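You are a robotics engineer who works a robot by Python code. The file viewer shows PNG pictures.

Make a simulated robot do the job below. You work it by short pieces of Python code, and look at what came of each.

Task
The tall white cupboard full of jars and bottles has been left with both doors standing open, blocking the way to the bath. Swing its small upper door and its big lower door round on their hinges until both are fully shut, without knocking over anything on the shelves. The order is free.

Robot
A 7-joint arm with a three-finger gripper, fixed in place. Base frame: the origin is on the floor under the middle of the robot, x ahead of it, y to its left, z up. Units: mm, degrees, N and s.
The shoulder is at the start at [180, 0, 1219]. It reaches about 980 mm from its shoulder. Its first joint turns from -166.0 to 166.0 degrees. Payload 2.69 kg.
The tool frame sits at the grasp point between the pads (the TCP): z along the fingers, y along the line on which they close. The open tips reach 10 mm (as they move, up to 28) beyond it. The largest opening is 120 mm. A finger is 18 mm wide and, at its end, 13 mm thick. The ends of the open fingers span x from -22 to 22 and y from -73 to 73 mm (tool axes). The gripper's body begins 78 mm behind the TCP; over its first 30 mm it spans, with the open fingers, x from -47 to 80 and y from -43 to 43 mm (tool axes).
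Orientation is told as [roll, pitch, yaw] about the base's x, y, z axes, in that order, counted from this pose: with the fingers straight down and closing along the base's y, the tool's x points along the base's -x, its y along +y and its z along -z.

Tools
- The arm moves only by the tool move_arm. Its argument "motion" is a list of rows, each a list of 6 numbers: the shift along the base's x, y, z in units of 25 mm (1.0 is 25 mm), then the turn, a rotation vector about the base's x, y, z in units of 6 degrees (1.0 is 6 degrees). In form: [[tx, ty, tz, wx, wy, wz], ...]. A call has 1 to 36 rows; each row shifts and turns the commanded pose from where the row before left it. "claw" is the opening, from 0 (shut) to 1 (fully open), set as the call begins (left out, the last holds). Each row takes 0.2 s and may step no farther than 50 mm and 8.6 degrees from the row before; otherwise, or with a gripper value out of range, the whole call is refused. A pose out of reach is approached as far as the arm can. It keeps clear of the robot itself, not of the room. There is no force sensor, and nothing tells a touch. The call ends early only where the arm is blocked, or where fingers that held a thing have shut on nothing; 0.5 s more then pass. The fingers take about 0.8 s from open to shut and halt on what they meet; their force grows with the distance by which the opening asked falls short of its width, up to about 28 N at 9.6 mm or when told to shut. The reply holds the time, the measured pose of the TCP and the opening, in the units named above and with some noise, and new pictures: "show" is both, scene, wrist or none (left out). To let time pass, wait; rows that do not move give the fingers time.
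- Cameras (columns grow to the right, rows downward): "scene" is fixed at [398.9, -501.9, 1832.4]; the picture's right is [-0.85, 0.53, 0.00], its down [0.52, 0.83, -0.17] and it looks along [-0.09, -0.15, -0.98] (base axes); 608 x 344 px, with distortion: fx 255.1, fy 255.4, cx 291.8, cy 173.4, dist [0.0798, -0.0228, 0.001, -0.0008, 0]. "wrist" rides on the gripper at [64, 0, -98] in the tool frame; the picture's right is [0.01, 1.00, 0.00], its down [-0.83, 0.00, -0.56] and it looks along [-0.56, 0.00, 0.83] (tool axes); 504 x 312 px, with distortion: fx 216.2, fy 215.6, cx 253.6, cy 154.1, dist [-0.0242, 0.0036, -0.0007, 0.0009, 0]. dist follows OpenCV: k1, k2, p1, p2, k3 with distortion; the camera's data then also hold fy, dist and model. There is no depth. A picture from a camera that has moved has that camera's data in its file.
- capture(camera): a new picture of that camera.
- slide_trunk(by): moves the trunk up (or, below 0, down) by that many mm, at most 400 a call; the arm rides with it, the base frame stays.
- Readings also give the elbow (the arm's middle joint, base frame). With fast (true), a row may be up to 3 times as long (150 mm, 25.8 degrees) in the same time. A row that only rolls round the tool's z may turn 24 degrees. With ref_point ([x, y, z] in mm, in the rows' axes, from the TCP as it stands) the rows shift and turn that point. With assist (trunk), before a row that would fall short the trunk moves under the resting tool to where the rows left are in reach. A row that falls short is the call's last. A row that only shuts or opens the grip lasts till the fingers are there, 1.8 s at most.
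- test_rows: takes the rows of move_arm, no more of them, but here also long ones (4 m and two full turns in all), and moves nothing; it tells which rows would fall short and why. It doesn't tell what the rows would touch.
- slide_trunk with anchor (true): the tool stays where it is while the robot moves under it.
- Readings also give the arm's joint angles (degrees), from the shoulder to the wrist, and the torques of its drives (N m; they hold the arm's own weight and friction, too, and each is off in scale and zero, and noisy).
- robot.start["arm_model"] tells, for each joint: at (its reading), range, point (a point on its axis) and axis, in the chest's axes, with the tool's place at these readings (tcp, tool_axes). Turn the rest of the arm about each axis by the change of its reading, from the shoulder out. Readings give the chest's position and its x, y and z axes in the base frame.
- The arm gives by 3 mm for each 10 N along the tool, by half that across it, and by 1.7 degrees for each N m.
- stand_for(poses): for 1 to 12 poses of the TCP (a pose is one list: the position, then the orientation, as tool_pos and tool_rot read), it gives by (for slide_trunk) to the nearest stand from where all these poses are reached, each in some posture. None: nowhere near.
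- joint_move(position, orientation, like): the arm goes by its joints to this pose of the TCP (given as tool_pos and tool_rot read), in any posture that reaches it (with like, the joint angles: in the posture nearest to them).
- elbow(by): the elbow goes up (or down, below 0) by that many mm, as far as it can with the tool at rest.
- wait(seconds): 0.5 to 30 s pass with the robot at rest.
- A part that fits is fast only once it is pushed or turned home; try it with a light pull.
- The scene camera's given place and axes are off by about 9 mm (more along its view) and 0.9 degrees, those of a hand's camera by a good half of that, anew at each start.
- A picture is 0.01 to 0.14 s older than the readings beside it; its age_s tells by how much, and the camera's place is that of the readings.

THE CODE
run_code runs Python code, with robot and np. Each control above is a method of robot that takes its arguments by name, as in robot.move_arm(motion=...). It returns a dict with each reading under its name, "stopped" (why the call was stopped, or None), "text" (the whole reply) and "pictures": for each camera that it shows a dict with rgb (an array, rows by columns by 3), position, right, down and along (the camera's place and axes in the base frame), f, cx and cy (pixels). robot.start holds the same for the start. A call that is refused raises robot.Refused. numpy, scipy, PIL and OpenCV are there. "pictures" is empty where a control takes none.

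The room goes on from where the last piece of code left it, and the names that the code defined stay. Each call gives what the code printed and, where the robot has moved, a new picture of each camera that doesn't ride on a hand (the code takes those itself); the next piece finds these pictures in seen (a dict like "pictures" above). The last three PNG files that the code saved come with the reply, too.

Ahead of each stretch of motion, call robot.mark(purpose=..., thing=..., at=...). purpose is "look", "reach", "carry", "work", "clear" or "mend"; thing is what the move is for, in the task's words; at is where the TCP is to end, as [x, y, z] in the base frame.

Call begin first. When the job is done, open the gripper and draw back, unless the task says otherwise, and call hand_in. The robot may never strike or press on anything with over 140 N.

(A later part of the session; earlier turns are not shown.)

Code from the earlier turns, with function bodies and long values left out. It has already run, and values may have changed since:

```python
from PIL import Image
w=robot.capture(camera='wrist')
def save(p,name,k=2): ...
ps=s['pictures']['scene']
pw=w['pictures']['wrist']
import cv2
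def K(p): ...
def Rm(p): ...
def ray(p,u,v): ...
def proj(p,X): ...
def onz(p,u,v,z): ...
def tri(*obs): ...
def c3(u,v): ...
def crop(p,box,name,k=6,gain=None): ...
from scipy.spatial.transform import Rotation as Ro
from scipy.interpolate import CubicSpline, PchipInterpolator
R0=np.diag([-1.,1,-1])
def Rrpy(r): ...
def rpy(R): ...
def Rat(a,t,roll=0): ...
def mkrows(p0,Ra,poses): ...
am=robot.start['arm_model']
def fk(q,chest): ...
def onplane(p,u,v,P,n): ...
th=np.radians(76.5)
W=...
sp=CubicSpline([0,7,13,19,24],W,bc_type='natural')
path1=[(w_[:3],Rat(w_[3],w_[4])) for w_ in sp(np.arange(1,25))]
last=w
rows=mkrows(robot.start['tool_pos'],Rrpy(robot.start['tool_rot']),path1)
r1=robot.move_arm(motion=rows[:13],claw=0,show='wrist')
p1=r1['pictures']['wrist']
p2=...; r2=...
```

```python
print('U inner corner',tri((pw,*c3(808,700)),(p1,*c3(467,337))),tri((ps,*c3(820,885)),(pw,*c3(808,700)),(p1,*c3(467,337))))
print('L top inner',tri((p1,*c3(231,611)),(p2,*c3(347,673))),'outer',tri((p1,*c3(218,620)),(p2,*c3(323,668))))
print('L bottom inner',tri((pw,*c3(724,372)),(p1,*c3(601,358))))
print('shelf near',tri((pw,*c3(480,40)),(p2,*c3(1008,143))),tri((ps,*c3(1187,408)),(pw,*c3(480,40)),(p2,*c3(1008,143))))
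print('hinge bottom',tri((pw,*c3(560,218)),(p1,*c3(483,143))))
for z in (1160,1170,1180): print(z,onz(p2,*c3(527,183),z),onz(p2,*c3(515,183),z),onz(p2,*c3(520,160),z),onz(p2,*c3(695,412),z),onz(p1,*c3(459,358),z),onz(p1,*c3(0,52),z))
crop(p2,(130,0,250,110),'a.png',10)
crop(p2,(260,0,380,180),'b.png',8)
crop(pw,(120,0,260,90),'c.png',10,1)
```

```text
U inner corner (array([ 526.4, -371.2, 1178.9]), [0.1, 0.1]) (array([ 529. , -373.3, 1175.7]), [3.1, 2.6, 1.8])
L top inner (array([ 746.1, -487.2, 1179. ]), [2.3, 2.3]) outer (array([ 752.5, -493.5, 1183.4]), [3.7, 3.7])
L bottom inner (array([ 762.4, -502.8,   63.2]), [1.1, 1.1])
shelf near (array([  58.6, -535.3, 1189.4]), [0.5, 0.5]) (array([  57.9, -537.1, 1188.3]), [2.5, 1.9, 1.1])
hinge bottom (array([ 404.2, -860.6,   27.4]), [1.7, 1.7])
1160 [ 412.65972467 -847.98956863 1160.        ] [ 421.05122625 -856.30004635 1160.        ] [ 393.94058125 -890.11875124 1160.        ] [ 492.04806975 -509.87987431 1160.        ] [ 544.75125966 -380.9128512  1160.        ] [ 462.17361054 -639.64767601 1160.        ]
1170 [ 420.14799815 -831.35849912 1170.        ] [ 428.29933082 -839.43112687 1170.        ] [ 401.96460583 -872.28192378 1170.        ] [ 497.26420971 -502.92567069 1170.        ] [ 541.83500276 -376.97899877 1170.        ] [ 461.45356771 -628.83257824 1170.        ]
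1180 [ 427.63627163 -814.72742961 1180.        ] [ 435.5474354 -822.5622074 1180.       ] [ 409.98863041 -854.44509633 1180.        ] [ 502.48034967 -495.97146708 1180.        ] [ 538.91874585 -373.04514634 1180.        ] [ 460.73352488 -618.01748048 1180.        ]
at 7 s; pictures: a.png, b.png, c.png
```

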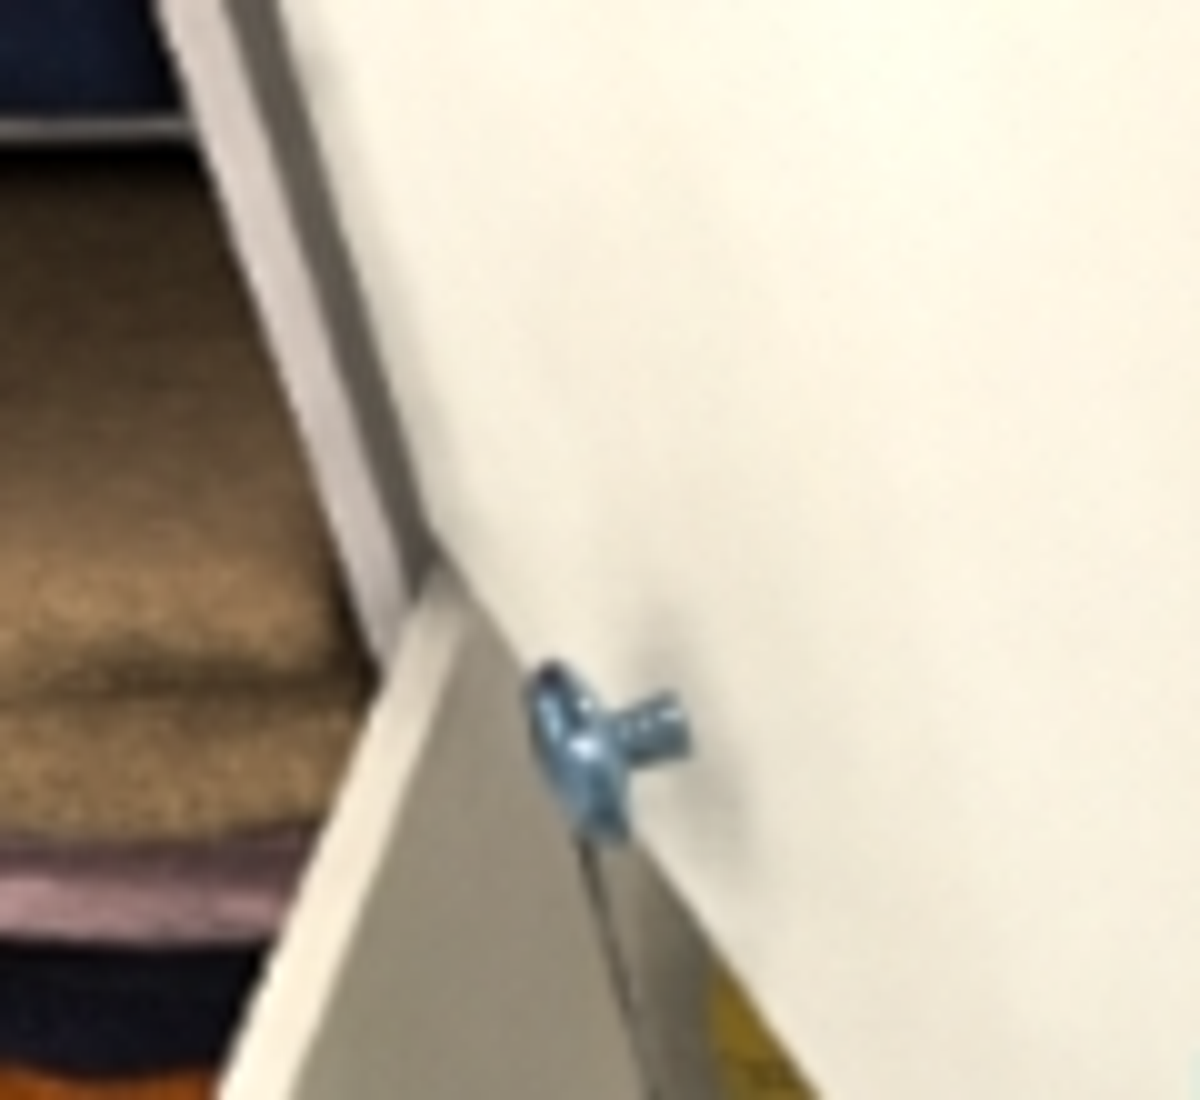

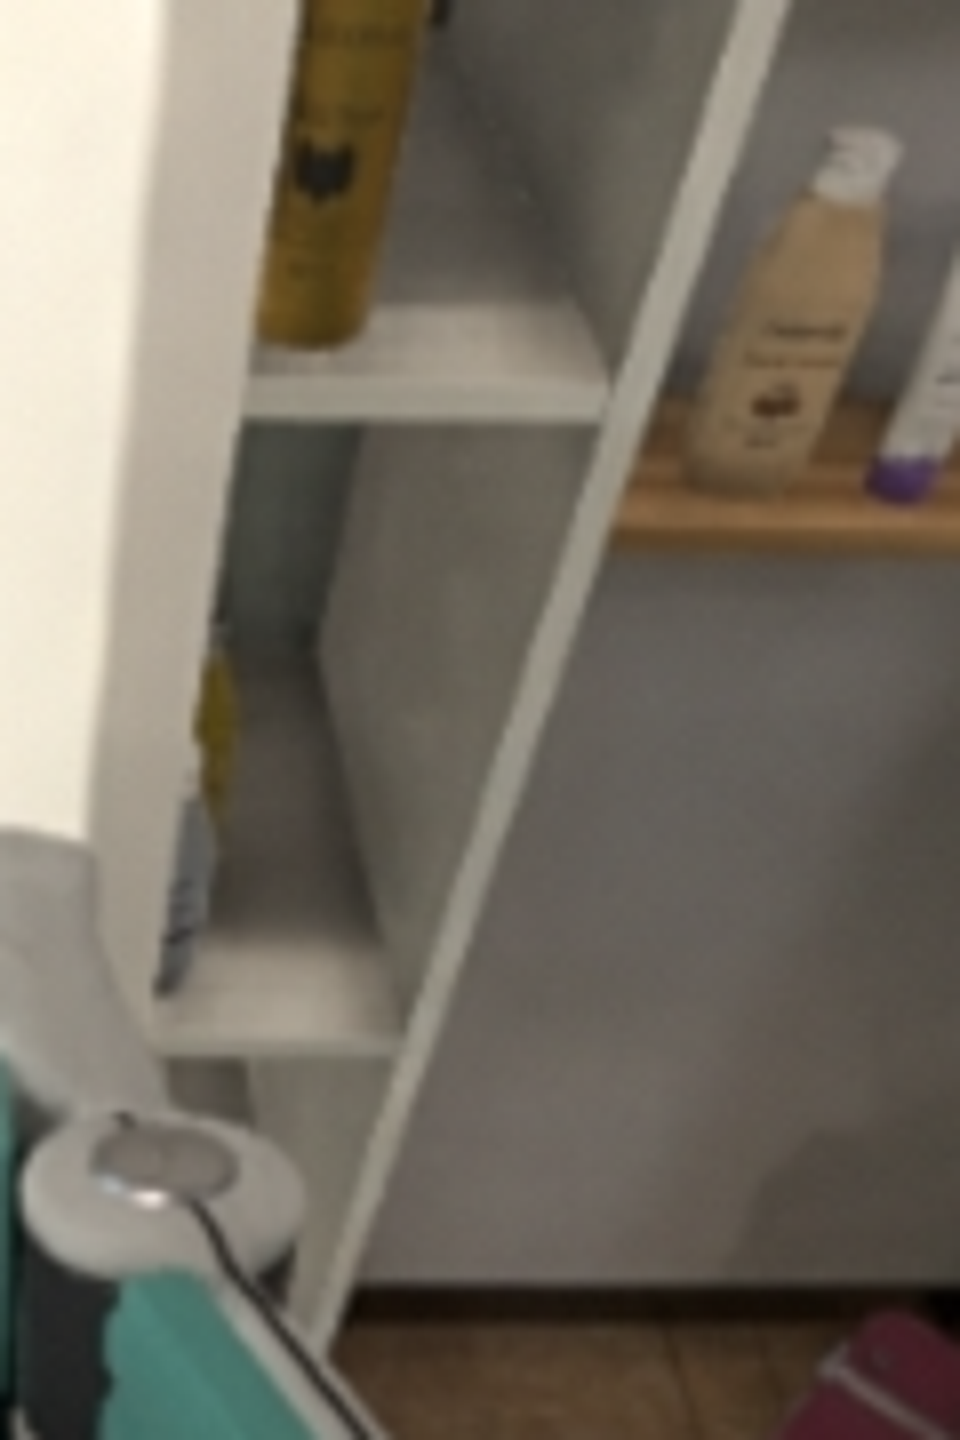

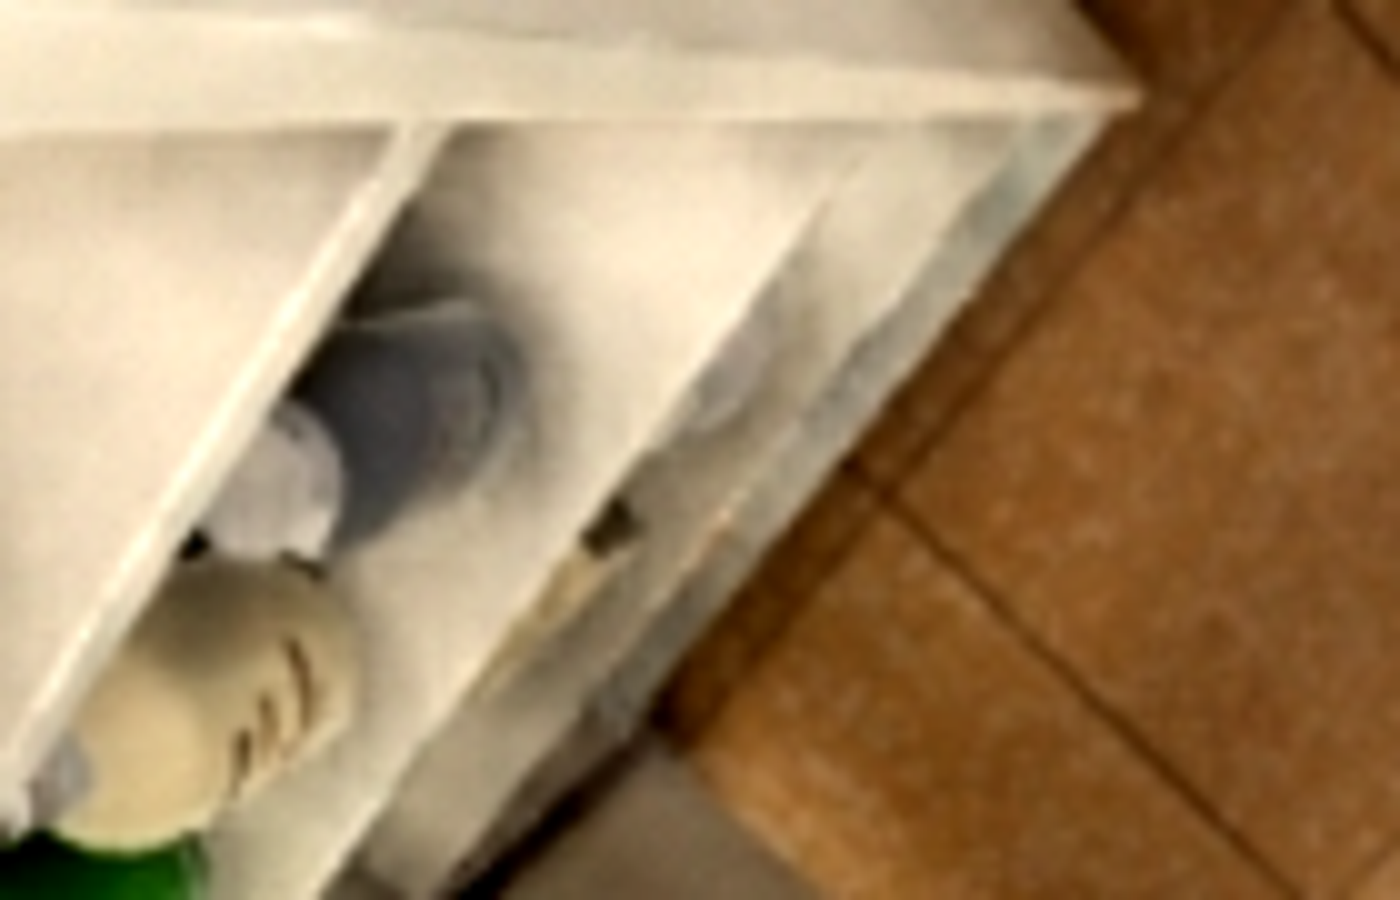

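```python
from scipy.optimize import least_squares
def cc(box,k): return lambda x,y:(box[0]+(x+.5)/k-.5,box[1]+(y+.5)/k-.5)
A_=cc((130,0),10);B_=cc((260,0),8);C_=cc((120,0),10);S_=cc((0,0),4);D_=cc((0,40),5)
cams={'s':ps,'0':pw,'1':p1,'2':p2}
def corr(p,e):
    R=Rm(p);R2=Ro.from_rotvec(e[3:],degrees=True).as_matrix()@R
    q=dict(p);q['position']=p['position']+R.T@e[:3];q['right'],q['down'],q['along']=R2;return q
# (xy name, z name or None for a vertical line, cam, uv)
obs=[('Ui','zU','s',S_(1093,1183)),('Ui','zU','0',D_(1344,965)),('Ui','zU','1',c3(467,337)),('Uo','zU','1',c3(459,358)),
('Ui',None,'2',B_(297,0)),('Ui',None,'2',B_(157,1000)),('Uo',None,'2',B_(160,0)),('Uo',None,'2',B_(88,820)),('Ui',None,'1',c3(0,470)),('Uo',None,'1',c3(0,520)),('Ui',None,'0',D_(1362,1180)),('Ui',None,'s',S_(1060,1372)),
('Li','zL','1',c3(231,611)),('Li','zL','2',c3(347,673)),('Lo','zL','1',c3(218,620)),('Lo','zL','2',c3(324,668)),('Li','zb','0',D_(1208,420)),('Li','zb','1',c3(601,358)),('Li',None,'0',D_(1165,930)),
('Sn','zS','0',C_(400,122)),('Sn','zS2','0',C_(457,122)),('Sn','zS','2',B_(612,378)),('Sn','zS2','2',B_(598,422)),('Sn','zS','s',c3(1187,408)),
('Ni',None,'0',C_(0,137)),('Ni',None,'0',C_(400,122)),('Ni',None,'2',B_(741,0)),('Ni',None,'2',B_(405,1040)),('Ni',None,'s',c3(1740,0)),('Ni',None,'s',c3(1415,243)),
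('No',None,'0',C_(400,27)),('No',None,'0',C_(1120,80)),('No',None,'2',B_(790,0)),('No',None,'2',B_(345,1290)),('No',None,'s',c3(1805,0)),('No',None,'s',c3(1345,322)),('No',None,'s',c3(1160,445)),
('T','z0','s',c3(833,716)),('T','z0','0',c3(757,273)),('T','z0','1',c3(667,273)),('T','z0','2',c3(748,807)),
('Hi',None,'s',S_(624,0)),('Hi','zU','s',S_(884,425)),('Hi',None,'0',D_(0,1045)),('Hi',None,'0',D_(235,825)),
('Ho','zU','2',A_(437,540)),('Ho',None,'2',A_(275,0))]
init={'Ui':(527,-372),'Uo':(542,-376),'Li':(750,-490),'Lo':(760,-500),'Sn':(58,-536),'Ni':(58,-536),'No':(46,-524),'T':(500,-500),'Hi':(400,-860),'Ho':(410,-860)}
zi={'zU':1178,'zL':1175,'zb':60,'zS':1189,'zS2':1171,'z0':0}
def solve(obs,init,zi,extra=None,verbose=True):
    xn=list(init);zn=list(zi)
    def unpack(x): return x[:6],x[6:12],{n:x[12+2*i:14+2*i] for i,n in enumerate(xn)},{n:x[12+2*len(xn)+i] for i,n in enumerate(zn)}
    def res(x):
        es,ew,XY,Z=unpack(x);C={k:corr(p,es if k[0]=='s' else ew) for k,p in cams.items()};r=[]
        for n,z,c,uv in obs:
            if z: r+=list(proj(C[c],[*XY[n],Z[z]])[0]-uv)
            else:
                o,d=ray(C[c],*uv);v=XY[n]-o[:2];nn=np.array([-v[1],v[0]])/np.linalg.norm(v);r.append(d[:2]@nn*C[c]['f'])
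        r+=list(es[:3]/9)+list(es[3:]/.9)+list(ew[:3]/5)+list(ew[3:]/.5)+[Z['z0']/2,(Z['zU']-Z['zL']-3)/2]
        if extra: r+=extra(XY,Z,C)
        return np.array(r)
    x0=np.r_[np.zeros(12),np.array([init[n] for n in xn],float).ravel(),[zi[n] for n in zn]]
    so=least_squares(res,x0,loss='soft_l1');es,ew,XY,Z=unpack(so.x)
    np.set_printoptions(suppress=True,precision=2,linewidth=160)
    print(es,ew);print({k:v.round(1).tolist() for k,v in XY.items()},{k:round(float(v),1) for k,v in Z.items()});print(so.fun.round(1))
    return es,ew,XY,Z
es,ew,XY,Z=solve(obs,init,zi)
q2=corr(p2,ew)
for uv in ((527,183),(515,183),(450,390),(425,410)): print(onz(q2,*c3(*uv),Z['zL']))
d=XY['Uo']-XY['Ho'];print(np.linalg.norm(d),np.degrees(np.arctan2(d[1],d[0])))
print('knob foot',onplane(q2,*A_(682,720),[*XY['Uo'],0],[d[1],-d[0],0]))
```

```text
[-1.22 -2.98 -0.28  0.3  -0.79 -0.04] [-0.    0.1  -7.41  0.1  -0.05 -0.04]
{'Ui': [523.6, -371.3], 'Uo': [538.3, -375.2], 'Li': [750.3, -489.9], 'Lo': [758.5, -498.9], 'Sn': [53.6, -534.5], 'Ni': [53.8, -531.7], 'No': [44.1, -520.3], 'T': [537.6, -420.8], 'Hi': [394.4, -850.2], 'Ho': [413.3, -850.1]} {'zU': 1183.3, 'zL': 1179.6, 'zb': 103.3, 'zS': 1193.5, 'zS2': 1174.3, 'z0': -0.0}
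[ 0.4  0.2  0.3 -0.3  0.9 -0.8 -0.3 -0.1 -0.  -0.9  0.3 -0.3 -0.2 -0.2  0.3  0.3 -0.4  0.5  0.2 -0.2 -0.9 -0.4  0.3  1.   1.   0.8  1.1 -0.4  0.1  0.4 -0.
 -0.3 -0.1  0.2 -0.5 -0.1  0.2 -0.4  0.1  0.1 -0.1  0.  -0.1  0.1 -0.1  0.1 -0.4 -0.   0.1  0.2 -0.6  0.4  0.4  0.2 -0.2  0.4 -0.1 -0.6 -0.2  0.2  0.1  0.1
 -0.4 -0.5 -0.  -0.1  0.   0.2 -0.1 -0.3 -0.   0.3 -0.9 -0.  -0.   0.  -1.5  0.2 -0.1 -0.1 -0.   0.3]
[ 426.67 -819.48 1179.6 ]
[ 434.7  -827.44 1179.6 ]
[ 611.12 -631.48 1179.6 ]
[ 632.64 -626.83 1179.6 ]
491.01818312371415 75.24655873749681
knob foot [ 471.55 -628.76 1253.46]
at 7 s; pictures: none, as the robot has not moved
```

```python
H=np.array([412.,-854.])
def uv_(th): t=np.radians(th); return np.array([np.cos(t),np.sin(t),0]),np.array([np.sin(t),-np.cos(t),0])
def push_pose(th,r,z,R):
    u,n=uv_(th); off=22*abs(R[:,0]@n)+12*abs(R[:,1]@n)
    tip=np.array([*H,z])+r*u+off*n
    return tip-27*R[:,2],R
RU=Rat(226,70)
cur=r2
pa=push_pose(73,445,1360,RU)[0]; p0=np.array(cur['tool_pos'])
mid=push_pose(69,452,1368,RU)[0]
path=[((1-s)**2*p0+2*s*(1-s)*mid+s*s*pa,RU) for s in (.07,.2,.35,.52,.7,.86,1)]
steps=np.r_[1.1,1.1,1.2,1.5,1.9,[2.3]*19,2.1,1.9,1.6,1.2,.7]
ths=73+np.cumsum(steps);print(ths)
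path+=[push_pose(t,445,1360,RU) for t in ths]
rows=mkrows(p0,Rrpy(cur['tool_rot']),path)
t=robot.test_rows(motion=rows)['text'];print(t)
if 'every row is in reach' in t:
    robot.mark(purpose='work',thing='small upper door',at=path[-1][0].round().tolist())
    r3=robot.move_arm(motion=rows,show='both');print(r3['text'])
    p3=r3['pictures']['wrist'];s3=r3['pictures']['scene'];save(p3,'w3.png',3);save(s3,'s3.png',3)
```

```text
[ 74.1  75.2  76.4  77.9  79.8  82.1  84.4  86.7  89.   91.3  93.6  95.9  98.2 100.5 102.8 105.1 107.4 109.7 112.  114.3 116.6 118.9 121.2 123.5 125.6 127.5
 129.1 130.3 131. ]
rows 36 max step 25.36633887199555 1.3000000000000014
every row is in reach
time: 15.2
tool_pos: [144.9, -493.6, 1369.1]
tool_rot: [-0.4, 69.9, 45.9]
gripper_width: 0.0
joint angles: [26.7, 0.8, -44.3, 123.0, -86.2, 56.5, -62.1]
joint torques: [0.06, -6.83, 0.61, -8.49, -1.15, 0.93, 0.01]
elbow: [196.7, -39.4, 1612.6]
joints allow a turn about the tool's z of: [230.0, -110.0]
trunk travel left (down, up): [-516.0, 70.0]
chest position: [180.0, 0.4, 1220.0]
chest axes: [[1.0, 0.0, -0.0002], [0.0, 1.0, 0.0003], [0.0002, -0.0003, 1.0]]
at 15 s; pictures: scene, w3.png, s3.png
```

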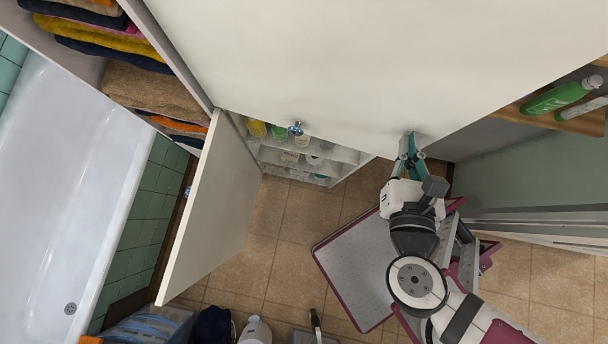

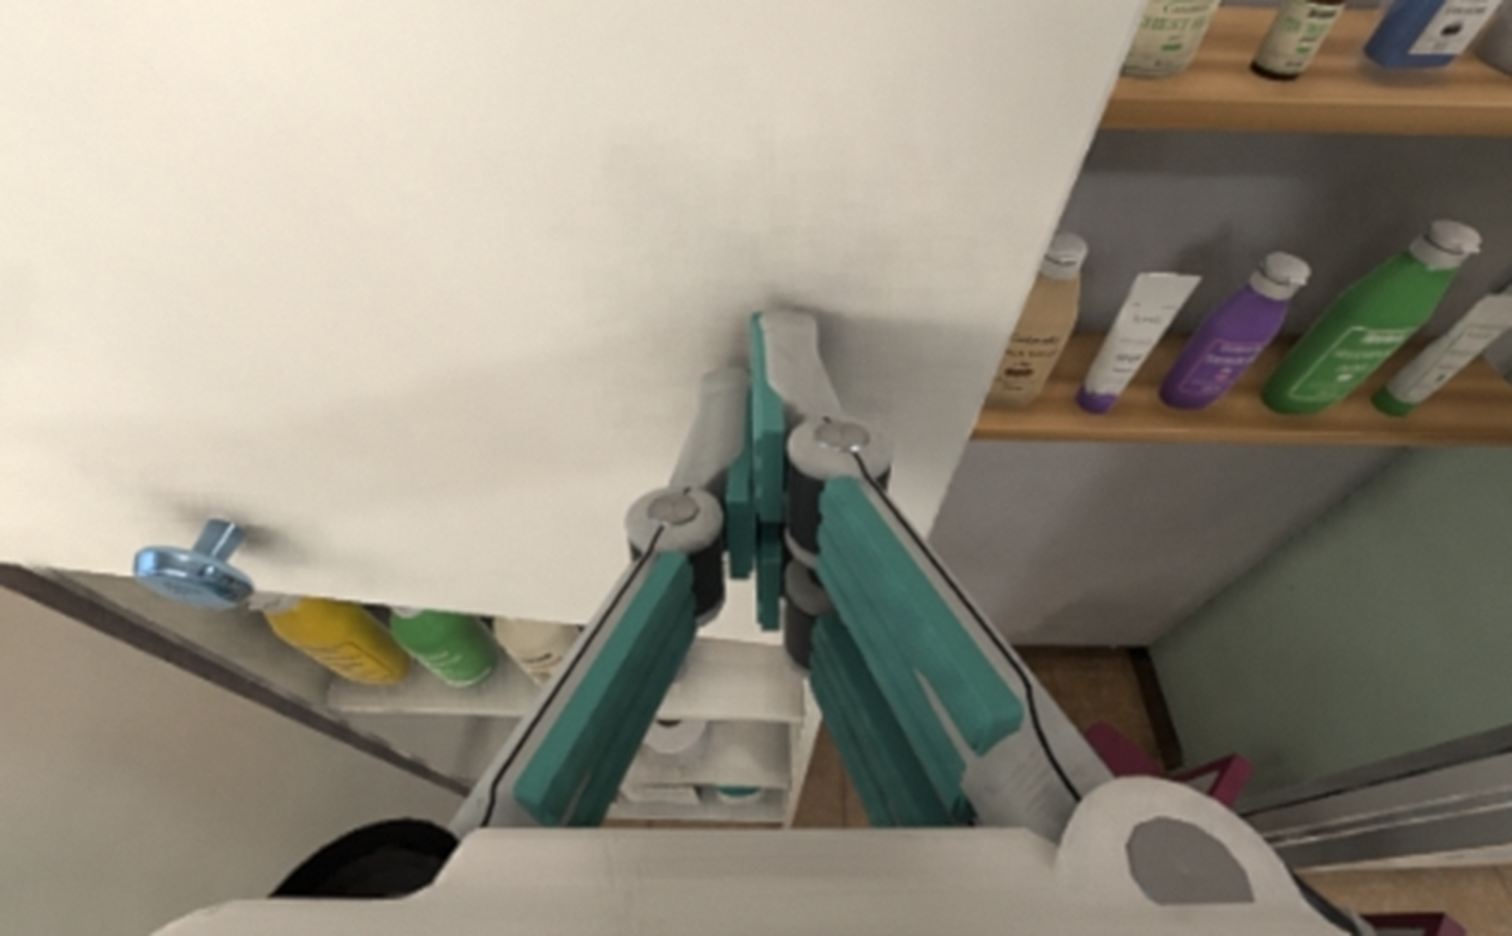

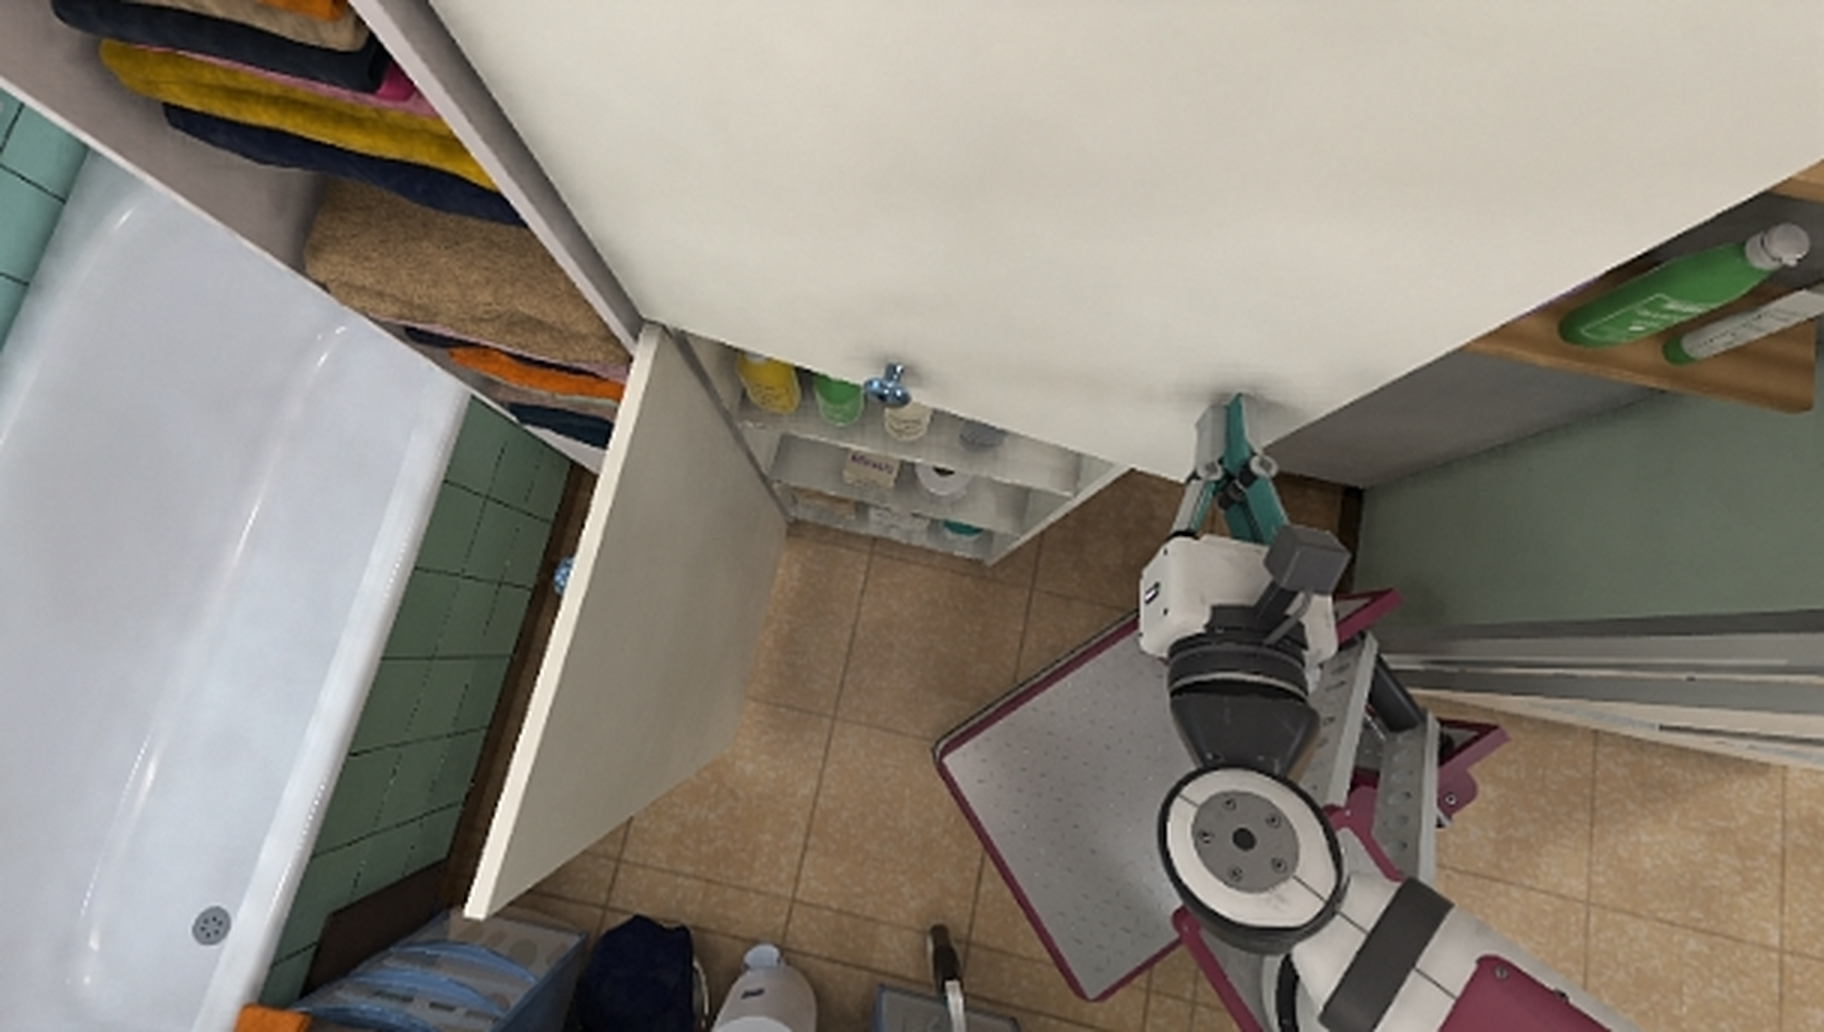

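```python
from scipy.ndimage import map_coordinates, gaussian_filter
def edge_pts(p,a,b,n=30,w=3,sign=0):
    g=gaussian_filter(p['rgb'].astype(float).mean(2),.6);a=np.array(a);b=np.array(b);d=(b-a)/np.linalg.norm(b-a);nn=np.array([-d[1],d[0]]);out=[]
    ts=np.linspace(-w,w,int(20*w)+1)
    for s in np.linspace(0,1,n):
        P=a+s*(b-a)+ts[:,None]*nn;v=map_coordinates(g,[P[:,1],P[:,0]],order=3,mode='nearest');gr=np.gradient(v)
        out.append(P[np.argmax(abs(gr) if sign==0 else sign*gr)])
    return np.array(out)
def hline(p,pts,z):
    X=np.array([onz(p,*q,z)[:2] for q in pts]);vx,vy,x0,y0=cv2.fitLine(X.astype(np.float32),cv2.DIST_HUBER,.7,.01,.001).ravel()
    th=np.degrees(np.arctan2(vy,vx))%180;u,n=uv_(th);return round(float(th),2),round(float((np.array([x0,y0])-H)@n[:2]),1),round(float(np.std((X-[x0,y0])@n[:2])),1)
qs=corr(s3,es);qs0=corr(ps,es);q3=corr(p3,ew)
print('door scene',hline(qs,edge_pts(s3,c3(690,332),c3(1180,480),60),1183))
print('shelf 1193 scene',hline(qs0,edge_pts(ps,c3(700,312),c3(1170,412),60),1175))
print('shelf top scene',hline(qs0,edge_pts(ps,c3(640,100),c3(1380,255),60),1440))
print('door wrist',hline(q3,np.r_[edge_pts(p3,c3(30,567),c3(130,576)),edge_pts(p3,c3(300,596),c3(570,624))],1183))
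print('shelf wrist',hline(q3,np.r_[edge_pts(p3,c3(380,714),c3(510,716)),edge_pts(p3,c3(670,720),c3(790,722))],850))
print('shelf wrist2',hline(q2,np.r_[edge_pts(p2,c3(1020,208),c3(1400,211))],950))
print('lower door outer top',hline(qs,edge_pts(s3,c3(636,350),c3(468,905),60),1180),onz(qs,*c3(465,915),1180),onz(qs,*c3(484,919),1180),onz(qs,*c3(644,324),1180),onz(qs,*c3(661,328),1180))
u,n=uv_(45.5);print('lower knob',onplane(qs,*c3(562,577),np.r_[H,0]+25*n,n))
print('upper knob foot',tri((qs,*c3(896,368)),(q3,*c3(226,528))))
print('tip',tri((qs,*c3(1243,395)),(q3,*c3(765,314))), np.array(r3['tool_pos'])+RU@[22,0,27])
```

```text
door scene (130.3, -5.5, 1.6)
shelf 1193 scene (135.16, -26.7, 1.6)
shelf top scene (135.22, -30.5, 0.2)
door wrist (130.34, -3.9, 1.2)
shelf wrist (135.41, -16.3, 0.7)
shelf wrist2 (132.5, -352.7, 8.0)
lower door outer top (45.08, 1.6, 1.0) [ 760.62 -503.76 1180.  ] [ 750.16 -493.36 1180.  ] [ 411.81 -855.25 1180.  ] [ 400.96 -844.28 1180.  ]
lower knob [ 591.74 -706.76 1138.63]
upper knob foot (array([ 258.6, -682.6, 1244.9]), [0.7, 0.7])
tip (array([ 119.6, -514.4, 1377.3]), [0.9, 0.9]) [ 122.05 -517.26 1380.54]
at 15 s; pictures: none, as the robot has not moved
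```

```python
cur=r3
path=[push_pose(t,445,1360,RU) for t in (131.6,132.5,133.4,134.2,134.9,135.4,135.8,136.05,136.25)]
rows=mkrows(cur['tool_pos'],RU,path)
robot.mark(purpose='work',thing='small upper door',at=path[-1][0].round().tolist())
r4=robot.move_arm(motion=rows,show='both');print(r4['text'],path[-1][0])
p4=r4['pictures']['wrist'];s4=r4['pictures']['scene'];save(p4,'w4.png',3);save(s4,'s4.png',3)
```

```text
rows 9 max step 7.173047124942208 0.0
time: 17.2
tool_pos: [115.0, -519.6, 1369.3]
tool_rot: [-0.4, 70.0, 45.8]
gripper_width: 0.0
joint angles: [30.9, 4.5, -47.6, 120.1, -87.6, 48.9, -62.9]
joint torques: [2.74, -8.35, -2.55, -10.11, -1.64, 0.57, -0.08]
elbow: [211.9, -52.2, 1610.4]
joints allow a turn about the tool's z of: [230.0, -110.0]
trunk travel left (down, up): [-516.0, 70.0]
chest position: [179.7, 0.3, 1218.2]
chest axes: [[1.0, 0.0001, -0.0004], [-0.0001, 1.0, -0.0001], [0.0004, 0.0001, 1.0]] [ 113.41 -522.55 1369.23]
at 17 s; pictures: scene, w4.png, s4.png
```

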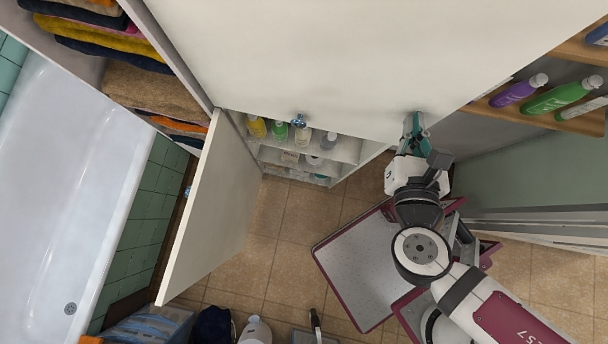

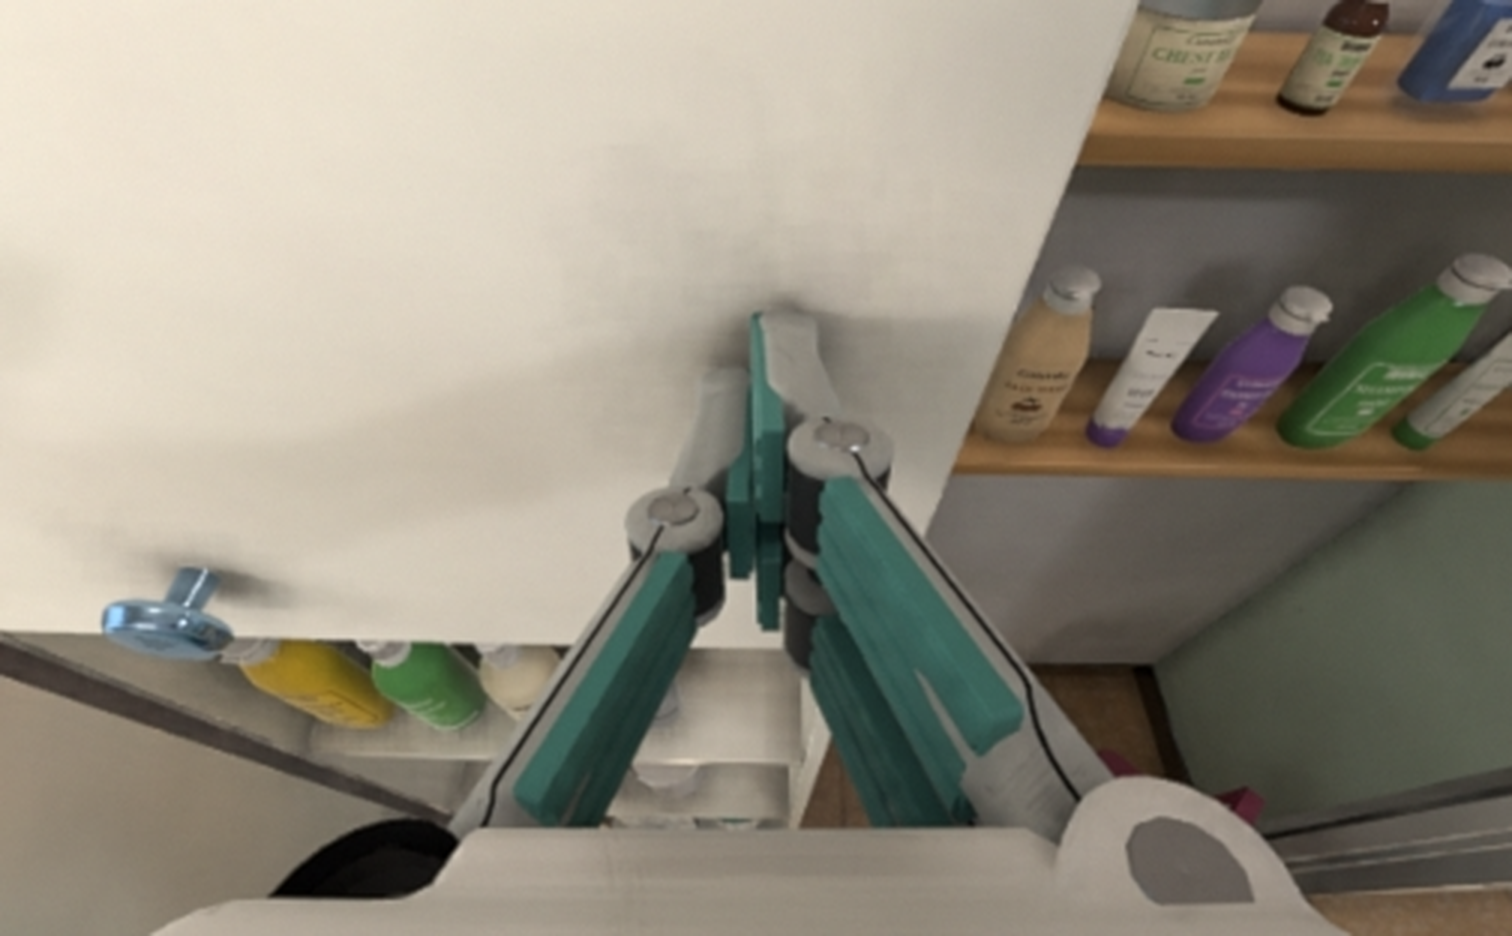

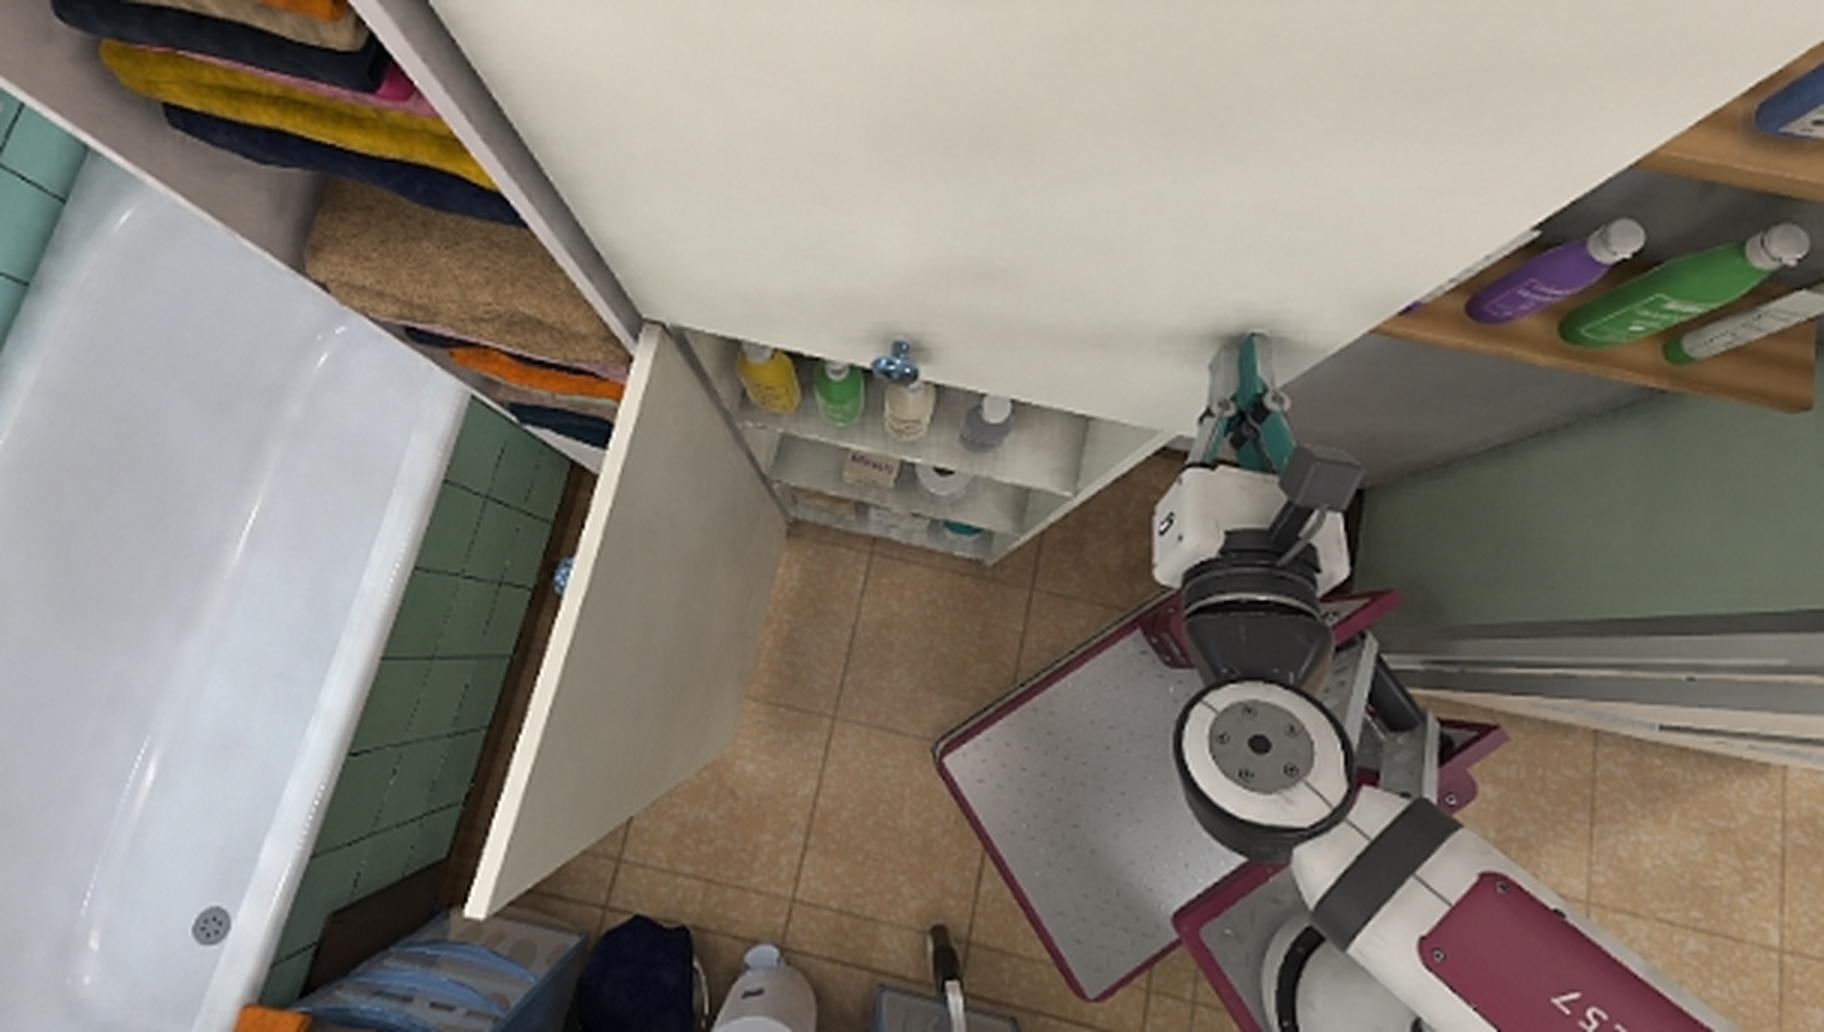

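```python
qs=corr(s4,es);q4=corr(p4,ew)
print('door scene',hline(qs,edge_pts(s4,c3(690,329),c3(1160,431),60),1183))
print('door wrist',hline(q4,np.r_[edge_pts(p4,c3(10,631),c3(90,633)),edge_pts(p4,c3(260,638),c3(560,645)),edge_pts(p4,c3(700,648),c3(780,650))],1183))
def Rt(t1,t2):
    d=t1*uv_(226)[0]+t2*uv_(316)[0]
    return Ro.from_rotvec(np.cross([0,0,-1.],d),degrees=True).as_matrix()@Rat(226,0)
assert np.allclose(Rt(70,0),RU)
pc=[]
for zt in np.arange(27,-78.1,-1.5):
    hw=np.interp(-zt,[-27,23,78],[12,20,43])
    pc+=[(22,hw,zt),(-22,hw,zt),(22,0,zt),(-22,0,zt),(9,-hw,zt),(-9,-hw,zt)]
for zt in np.arange(-78,-240,-5):
    pc+=[(x,y,zt) for x in (-50,50) for y in (-48,48)]+([(88,22,zt),(88,-22,zt)] if zt>-140 else [])
pc=np.array(pc)
def ss(x): x=np.clip(x,0,1);return x*x*(3-2*x)
def low_pose(th,r=435,z=1138):
    R=Rt(12+48*ss((th-48)/(126-48)),20*(1-ss((th-42)/(84-42))))
    u,n=uv_(th);p=np.array([*H,z])+r*u-27*R[:,2]
    P=pc@R.T+p;m=P[:,2]<1180
    d=((P[m]-np.r_[H,0])@n);return p-d.min()*n,R,pc[m][d.argmin()]
uc,nc=uv_(135.3)
for th in (45,50,55,60,70,80,90,100,110,120,130,135.8):
    p,R,c=low_pose(th);P=pc@R.T+p;wr=p-235*R[:,2]
    print(th,p.round(),c,'upper door clearance',((P[P[:,2]>1178]-np.r_[H,0])@nc).min().round(),'wrist reach',np.linalg.norm(wr-[180,0,1219]).round())
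cur=r4;ph=low_pose(45)[0];u,n=uv_(45)
W=np.array([[*cur['tool_pos'],70,0],[165,-490,1368,67,1],[400,-470,1335,42,14],[*(ph-45*n+[0,0,100]),17,27],[*(ph+14*n+[0,0,62]),12,27],[*(ph+16*n+[0,0,3]),12,22]])
sp=CubicSpline([0,4,11,19,23,28],W,bc_type='clamped');Ws=sp(np.arange(1,29))
pathA=[(w_[:3],Rt(w_[3],w_[4])) for w_ in Ws]
for w_,(p,R) in zip(Ws,pathA):
    P=pc@R.T+p-np.r_[H,0];L=np.c_[P@u,P@n,P[:,2]];dd=np.linalg.norm(L-np.clip(L,[0,-16,0],[495,0,1180]),axis=1).min()
    print(w_.round(),'lower',dd.round(),'upper',(P@nc).min().round(),np.linalg.norm(p-235*R[:,2]-[180,0,1219]).round())
rowsA=mkrows(cur['tool_pos'],RU,pathA)
print(robot.test_rows(motion=mkrows(cur['tool_pos'],RU,pathA+[low_pose(t)[:2] for t in (45,55,70,85,100,115,125,136)]))['text'])
```

```text
door scene (135.21, -5.7, 1.8)
door wrist (135.32, -2.7, 0.8)
45 [ 746. -566. 1163.] [-22.    23.55 -31.5 ] upper door clearance 369.0 wrist reach 740.0
50 [ 717. -534. 1163.] [-22.    22.93 -30.  ] upper door clearance 371.0 wrist reach 705.0
55 [ 687. -507. 1163.] [ 22.    18.96 -16.5 ] upper door clearance 371.0 wrist reach 676.0
60 [ 656. -483. 1163.] [ 22.    18.72 -15.  ] upper door clearance 369.0 wrist reach 652.0
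70 [ 587. -444. 1163.] [ 22.   18.  -10.5] upper door clearance 360.0 wrist reach 605.0
80 [ 517. -419. 1161.] [22. 12. 27.] upper door clearance 344.0 wrist reach 554.0
90 [ 444. -407. 1159.] [22. 12. 27.] upper door clearance 321.0 wrist reach 490.0
100 [ 369. -408. 1156.] [22. 12. 27.] upper door clearance 278.0 wrist reach 430.0
110 [ 294. -424. 1154.] [22. 12. 27.] upper door clearance 220.0 wrist reach 384.0
120 [ 223. -454. 1152.] [22. 12. 27.] upper door clearance 153.0 wrist reach 363.0
130 [ 158. -496. 1152.] [22. 12. 27.] upper door clearance 77.0 wrist reach 373.0
135.8 [ 124. -526. 1152.] [22. 12. 27.] upper door clearance 32.0 wrist reach 392.0
[ 119. -517. 1369.   70.   -0.] lower 419.0 upper 0.0 436.0
[ 129. -509. 1369.   69.    0.] lower 418.0 upper 13.0 433.0
[ 145. -500. 1369.   69.    0.] lower 414.0 upper 30.0 431.0
[ 165. -490. 1368.   67.    1.] lower 409.0 upper 51.0 431.0
[ 189. -482. 1366.   65.    2.] lower 400.0 upper 74.0 435.0
[ 217. -476. 1363.   62.    4.] lower 389.0 upper 97.0 443.0
[ 248. -471. 1359.   58.    5.] lower 375.0 upper 121.0 453.0
[ 282. -468. 1355.   54.    7.] lower 359.0 upper 147.0 467.0
[ 318. -467. 1349.   50.    9.] lower 340.0 upper 173.0 482.0
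[ 358. -468. 1342.   46.   12.] lower 311.0 upper 201.0 500.0
[ 400. -470. 1335.   42.   14.] lower 279.0 upper 229.0 519.0
[ 444. -474. 1327.   38.   16.] lower 245.0 upper 258.0 540.0
[ 490. -479. 1318.   34.   18.] lower 209.0 upper 287.0 562.0
[ 535. -485. 1309.   31.   20.] lower 174.0 upper 309.0 585.0
[ 579. -493. 1299.   27.   22.] lower 140.0 upper 328.0 609.0
[ 620. -501. 1290.   24.   24.] lower 108.0 upper 345.0 633.0
[ 657. -511. 1280.   22.   25.] lower 81.0 upper 359.0 656.0
[ 689. -522. 1271.   19.   26.] lower 60.0 upper 370.0 678.0
[ 714. -534. 1263.   17.   27.] lower 48.0 upper 376.0 696.0
[ 733. -546. 1255.   15.   28.] lower 42.0 upper 377.0 712.0
[ 745. -558. 1246.   14.   28.] lower 44.0 upper 375.0 724.0
[ 752. -568. 1237.   13.   28.] lower 47.0 upper 371.0 733.0
[ 756. -575. 1225.   12.   27.] lower 46.0 upper 368.0 740.0
[ 758. -579. 1210.   12.   26.] lower 40.0 upper 366.0 744.0
[ 759. -580. 1194.   12.   25.] lower 32.0 upper 366.0 746.0
[ 758. -579. 1180.   12.   23.] lower 22.0 upper 367.0 747.0
[ 758. -578. 1170.   12.   22.] lower 15.0 upper 368.0 747.0
[ 758. -577. 1166.   12.   22.] lower 12.0 upper 368.0 747.0
rows 28 max step 46.56473977807578 4.691053234980037
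rows 36 max step 117.55356813554178 13.831759432449122
every row is in reach
at 17 s; pictures: scene
```

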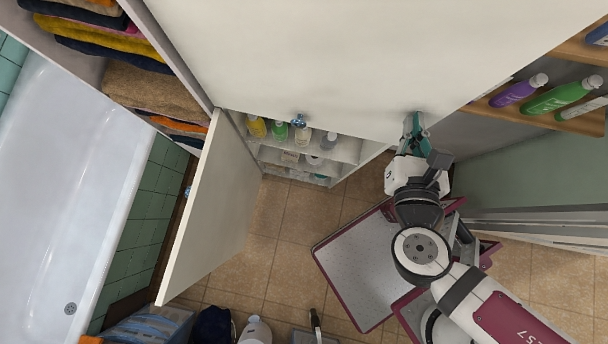

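```python
robot.mark(purpose='reach',thing='big lower door',at=pathA[-1][0].round().tolist())
r5=robot.move_arm(motion=rowsA,show='both');print(r5['text'],pathA[-1][0],rpy(pathA[-1][1]))
p5=r5['pictures']['wrist'];s5=r5['pictures']['scene'];save(p5,'w5.png',3);save(s5,'s5.png',3)
print('upper door',hline(corr(s5,es),edge_pts(s5,c3(690,329),c3(1160,431),60),1183))
```

```text
time: 23.4
tool_pos: [754.7, -578.9, 1165.0]
tool_rot: [-22.7, 11.4, 43.8]
gripper_width: 0.0
joint angles: [41.2, 72.7, -5.2, 10.4, -7.5, 75.0, -87.3]
joint torques: [0.23, -32.51, 0.0, -8.56, -0.37, -0.6, -0.05]
elbow: [467.7, -258.7, 1302.0]
joints allow a turn about the tool's z of: [0.0, 0.0]
trunk travel left (down, up): [-516.0, 70.0]
chest position: [180.8, -0.8, 1218.4]
chest axes: [[1.0, 0.0, -0.0006], [0.0, 1.0, 0.0008], [0.0006, -0.0008, 1.0]] [ 757.6  -576.86 1165.84] [-22.32  11.7   43.68]
upper door (135.2, -5.7, 1.8)
at 23 s; pictures: scene, w5.png, s5.png
```

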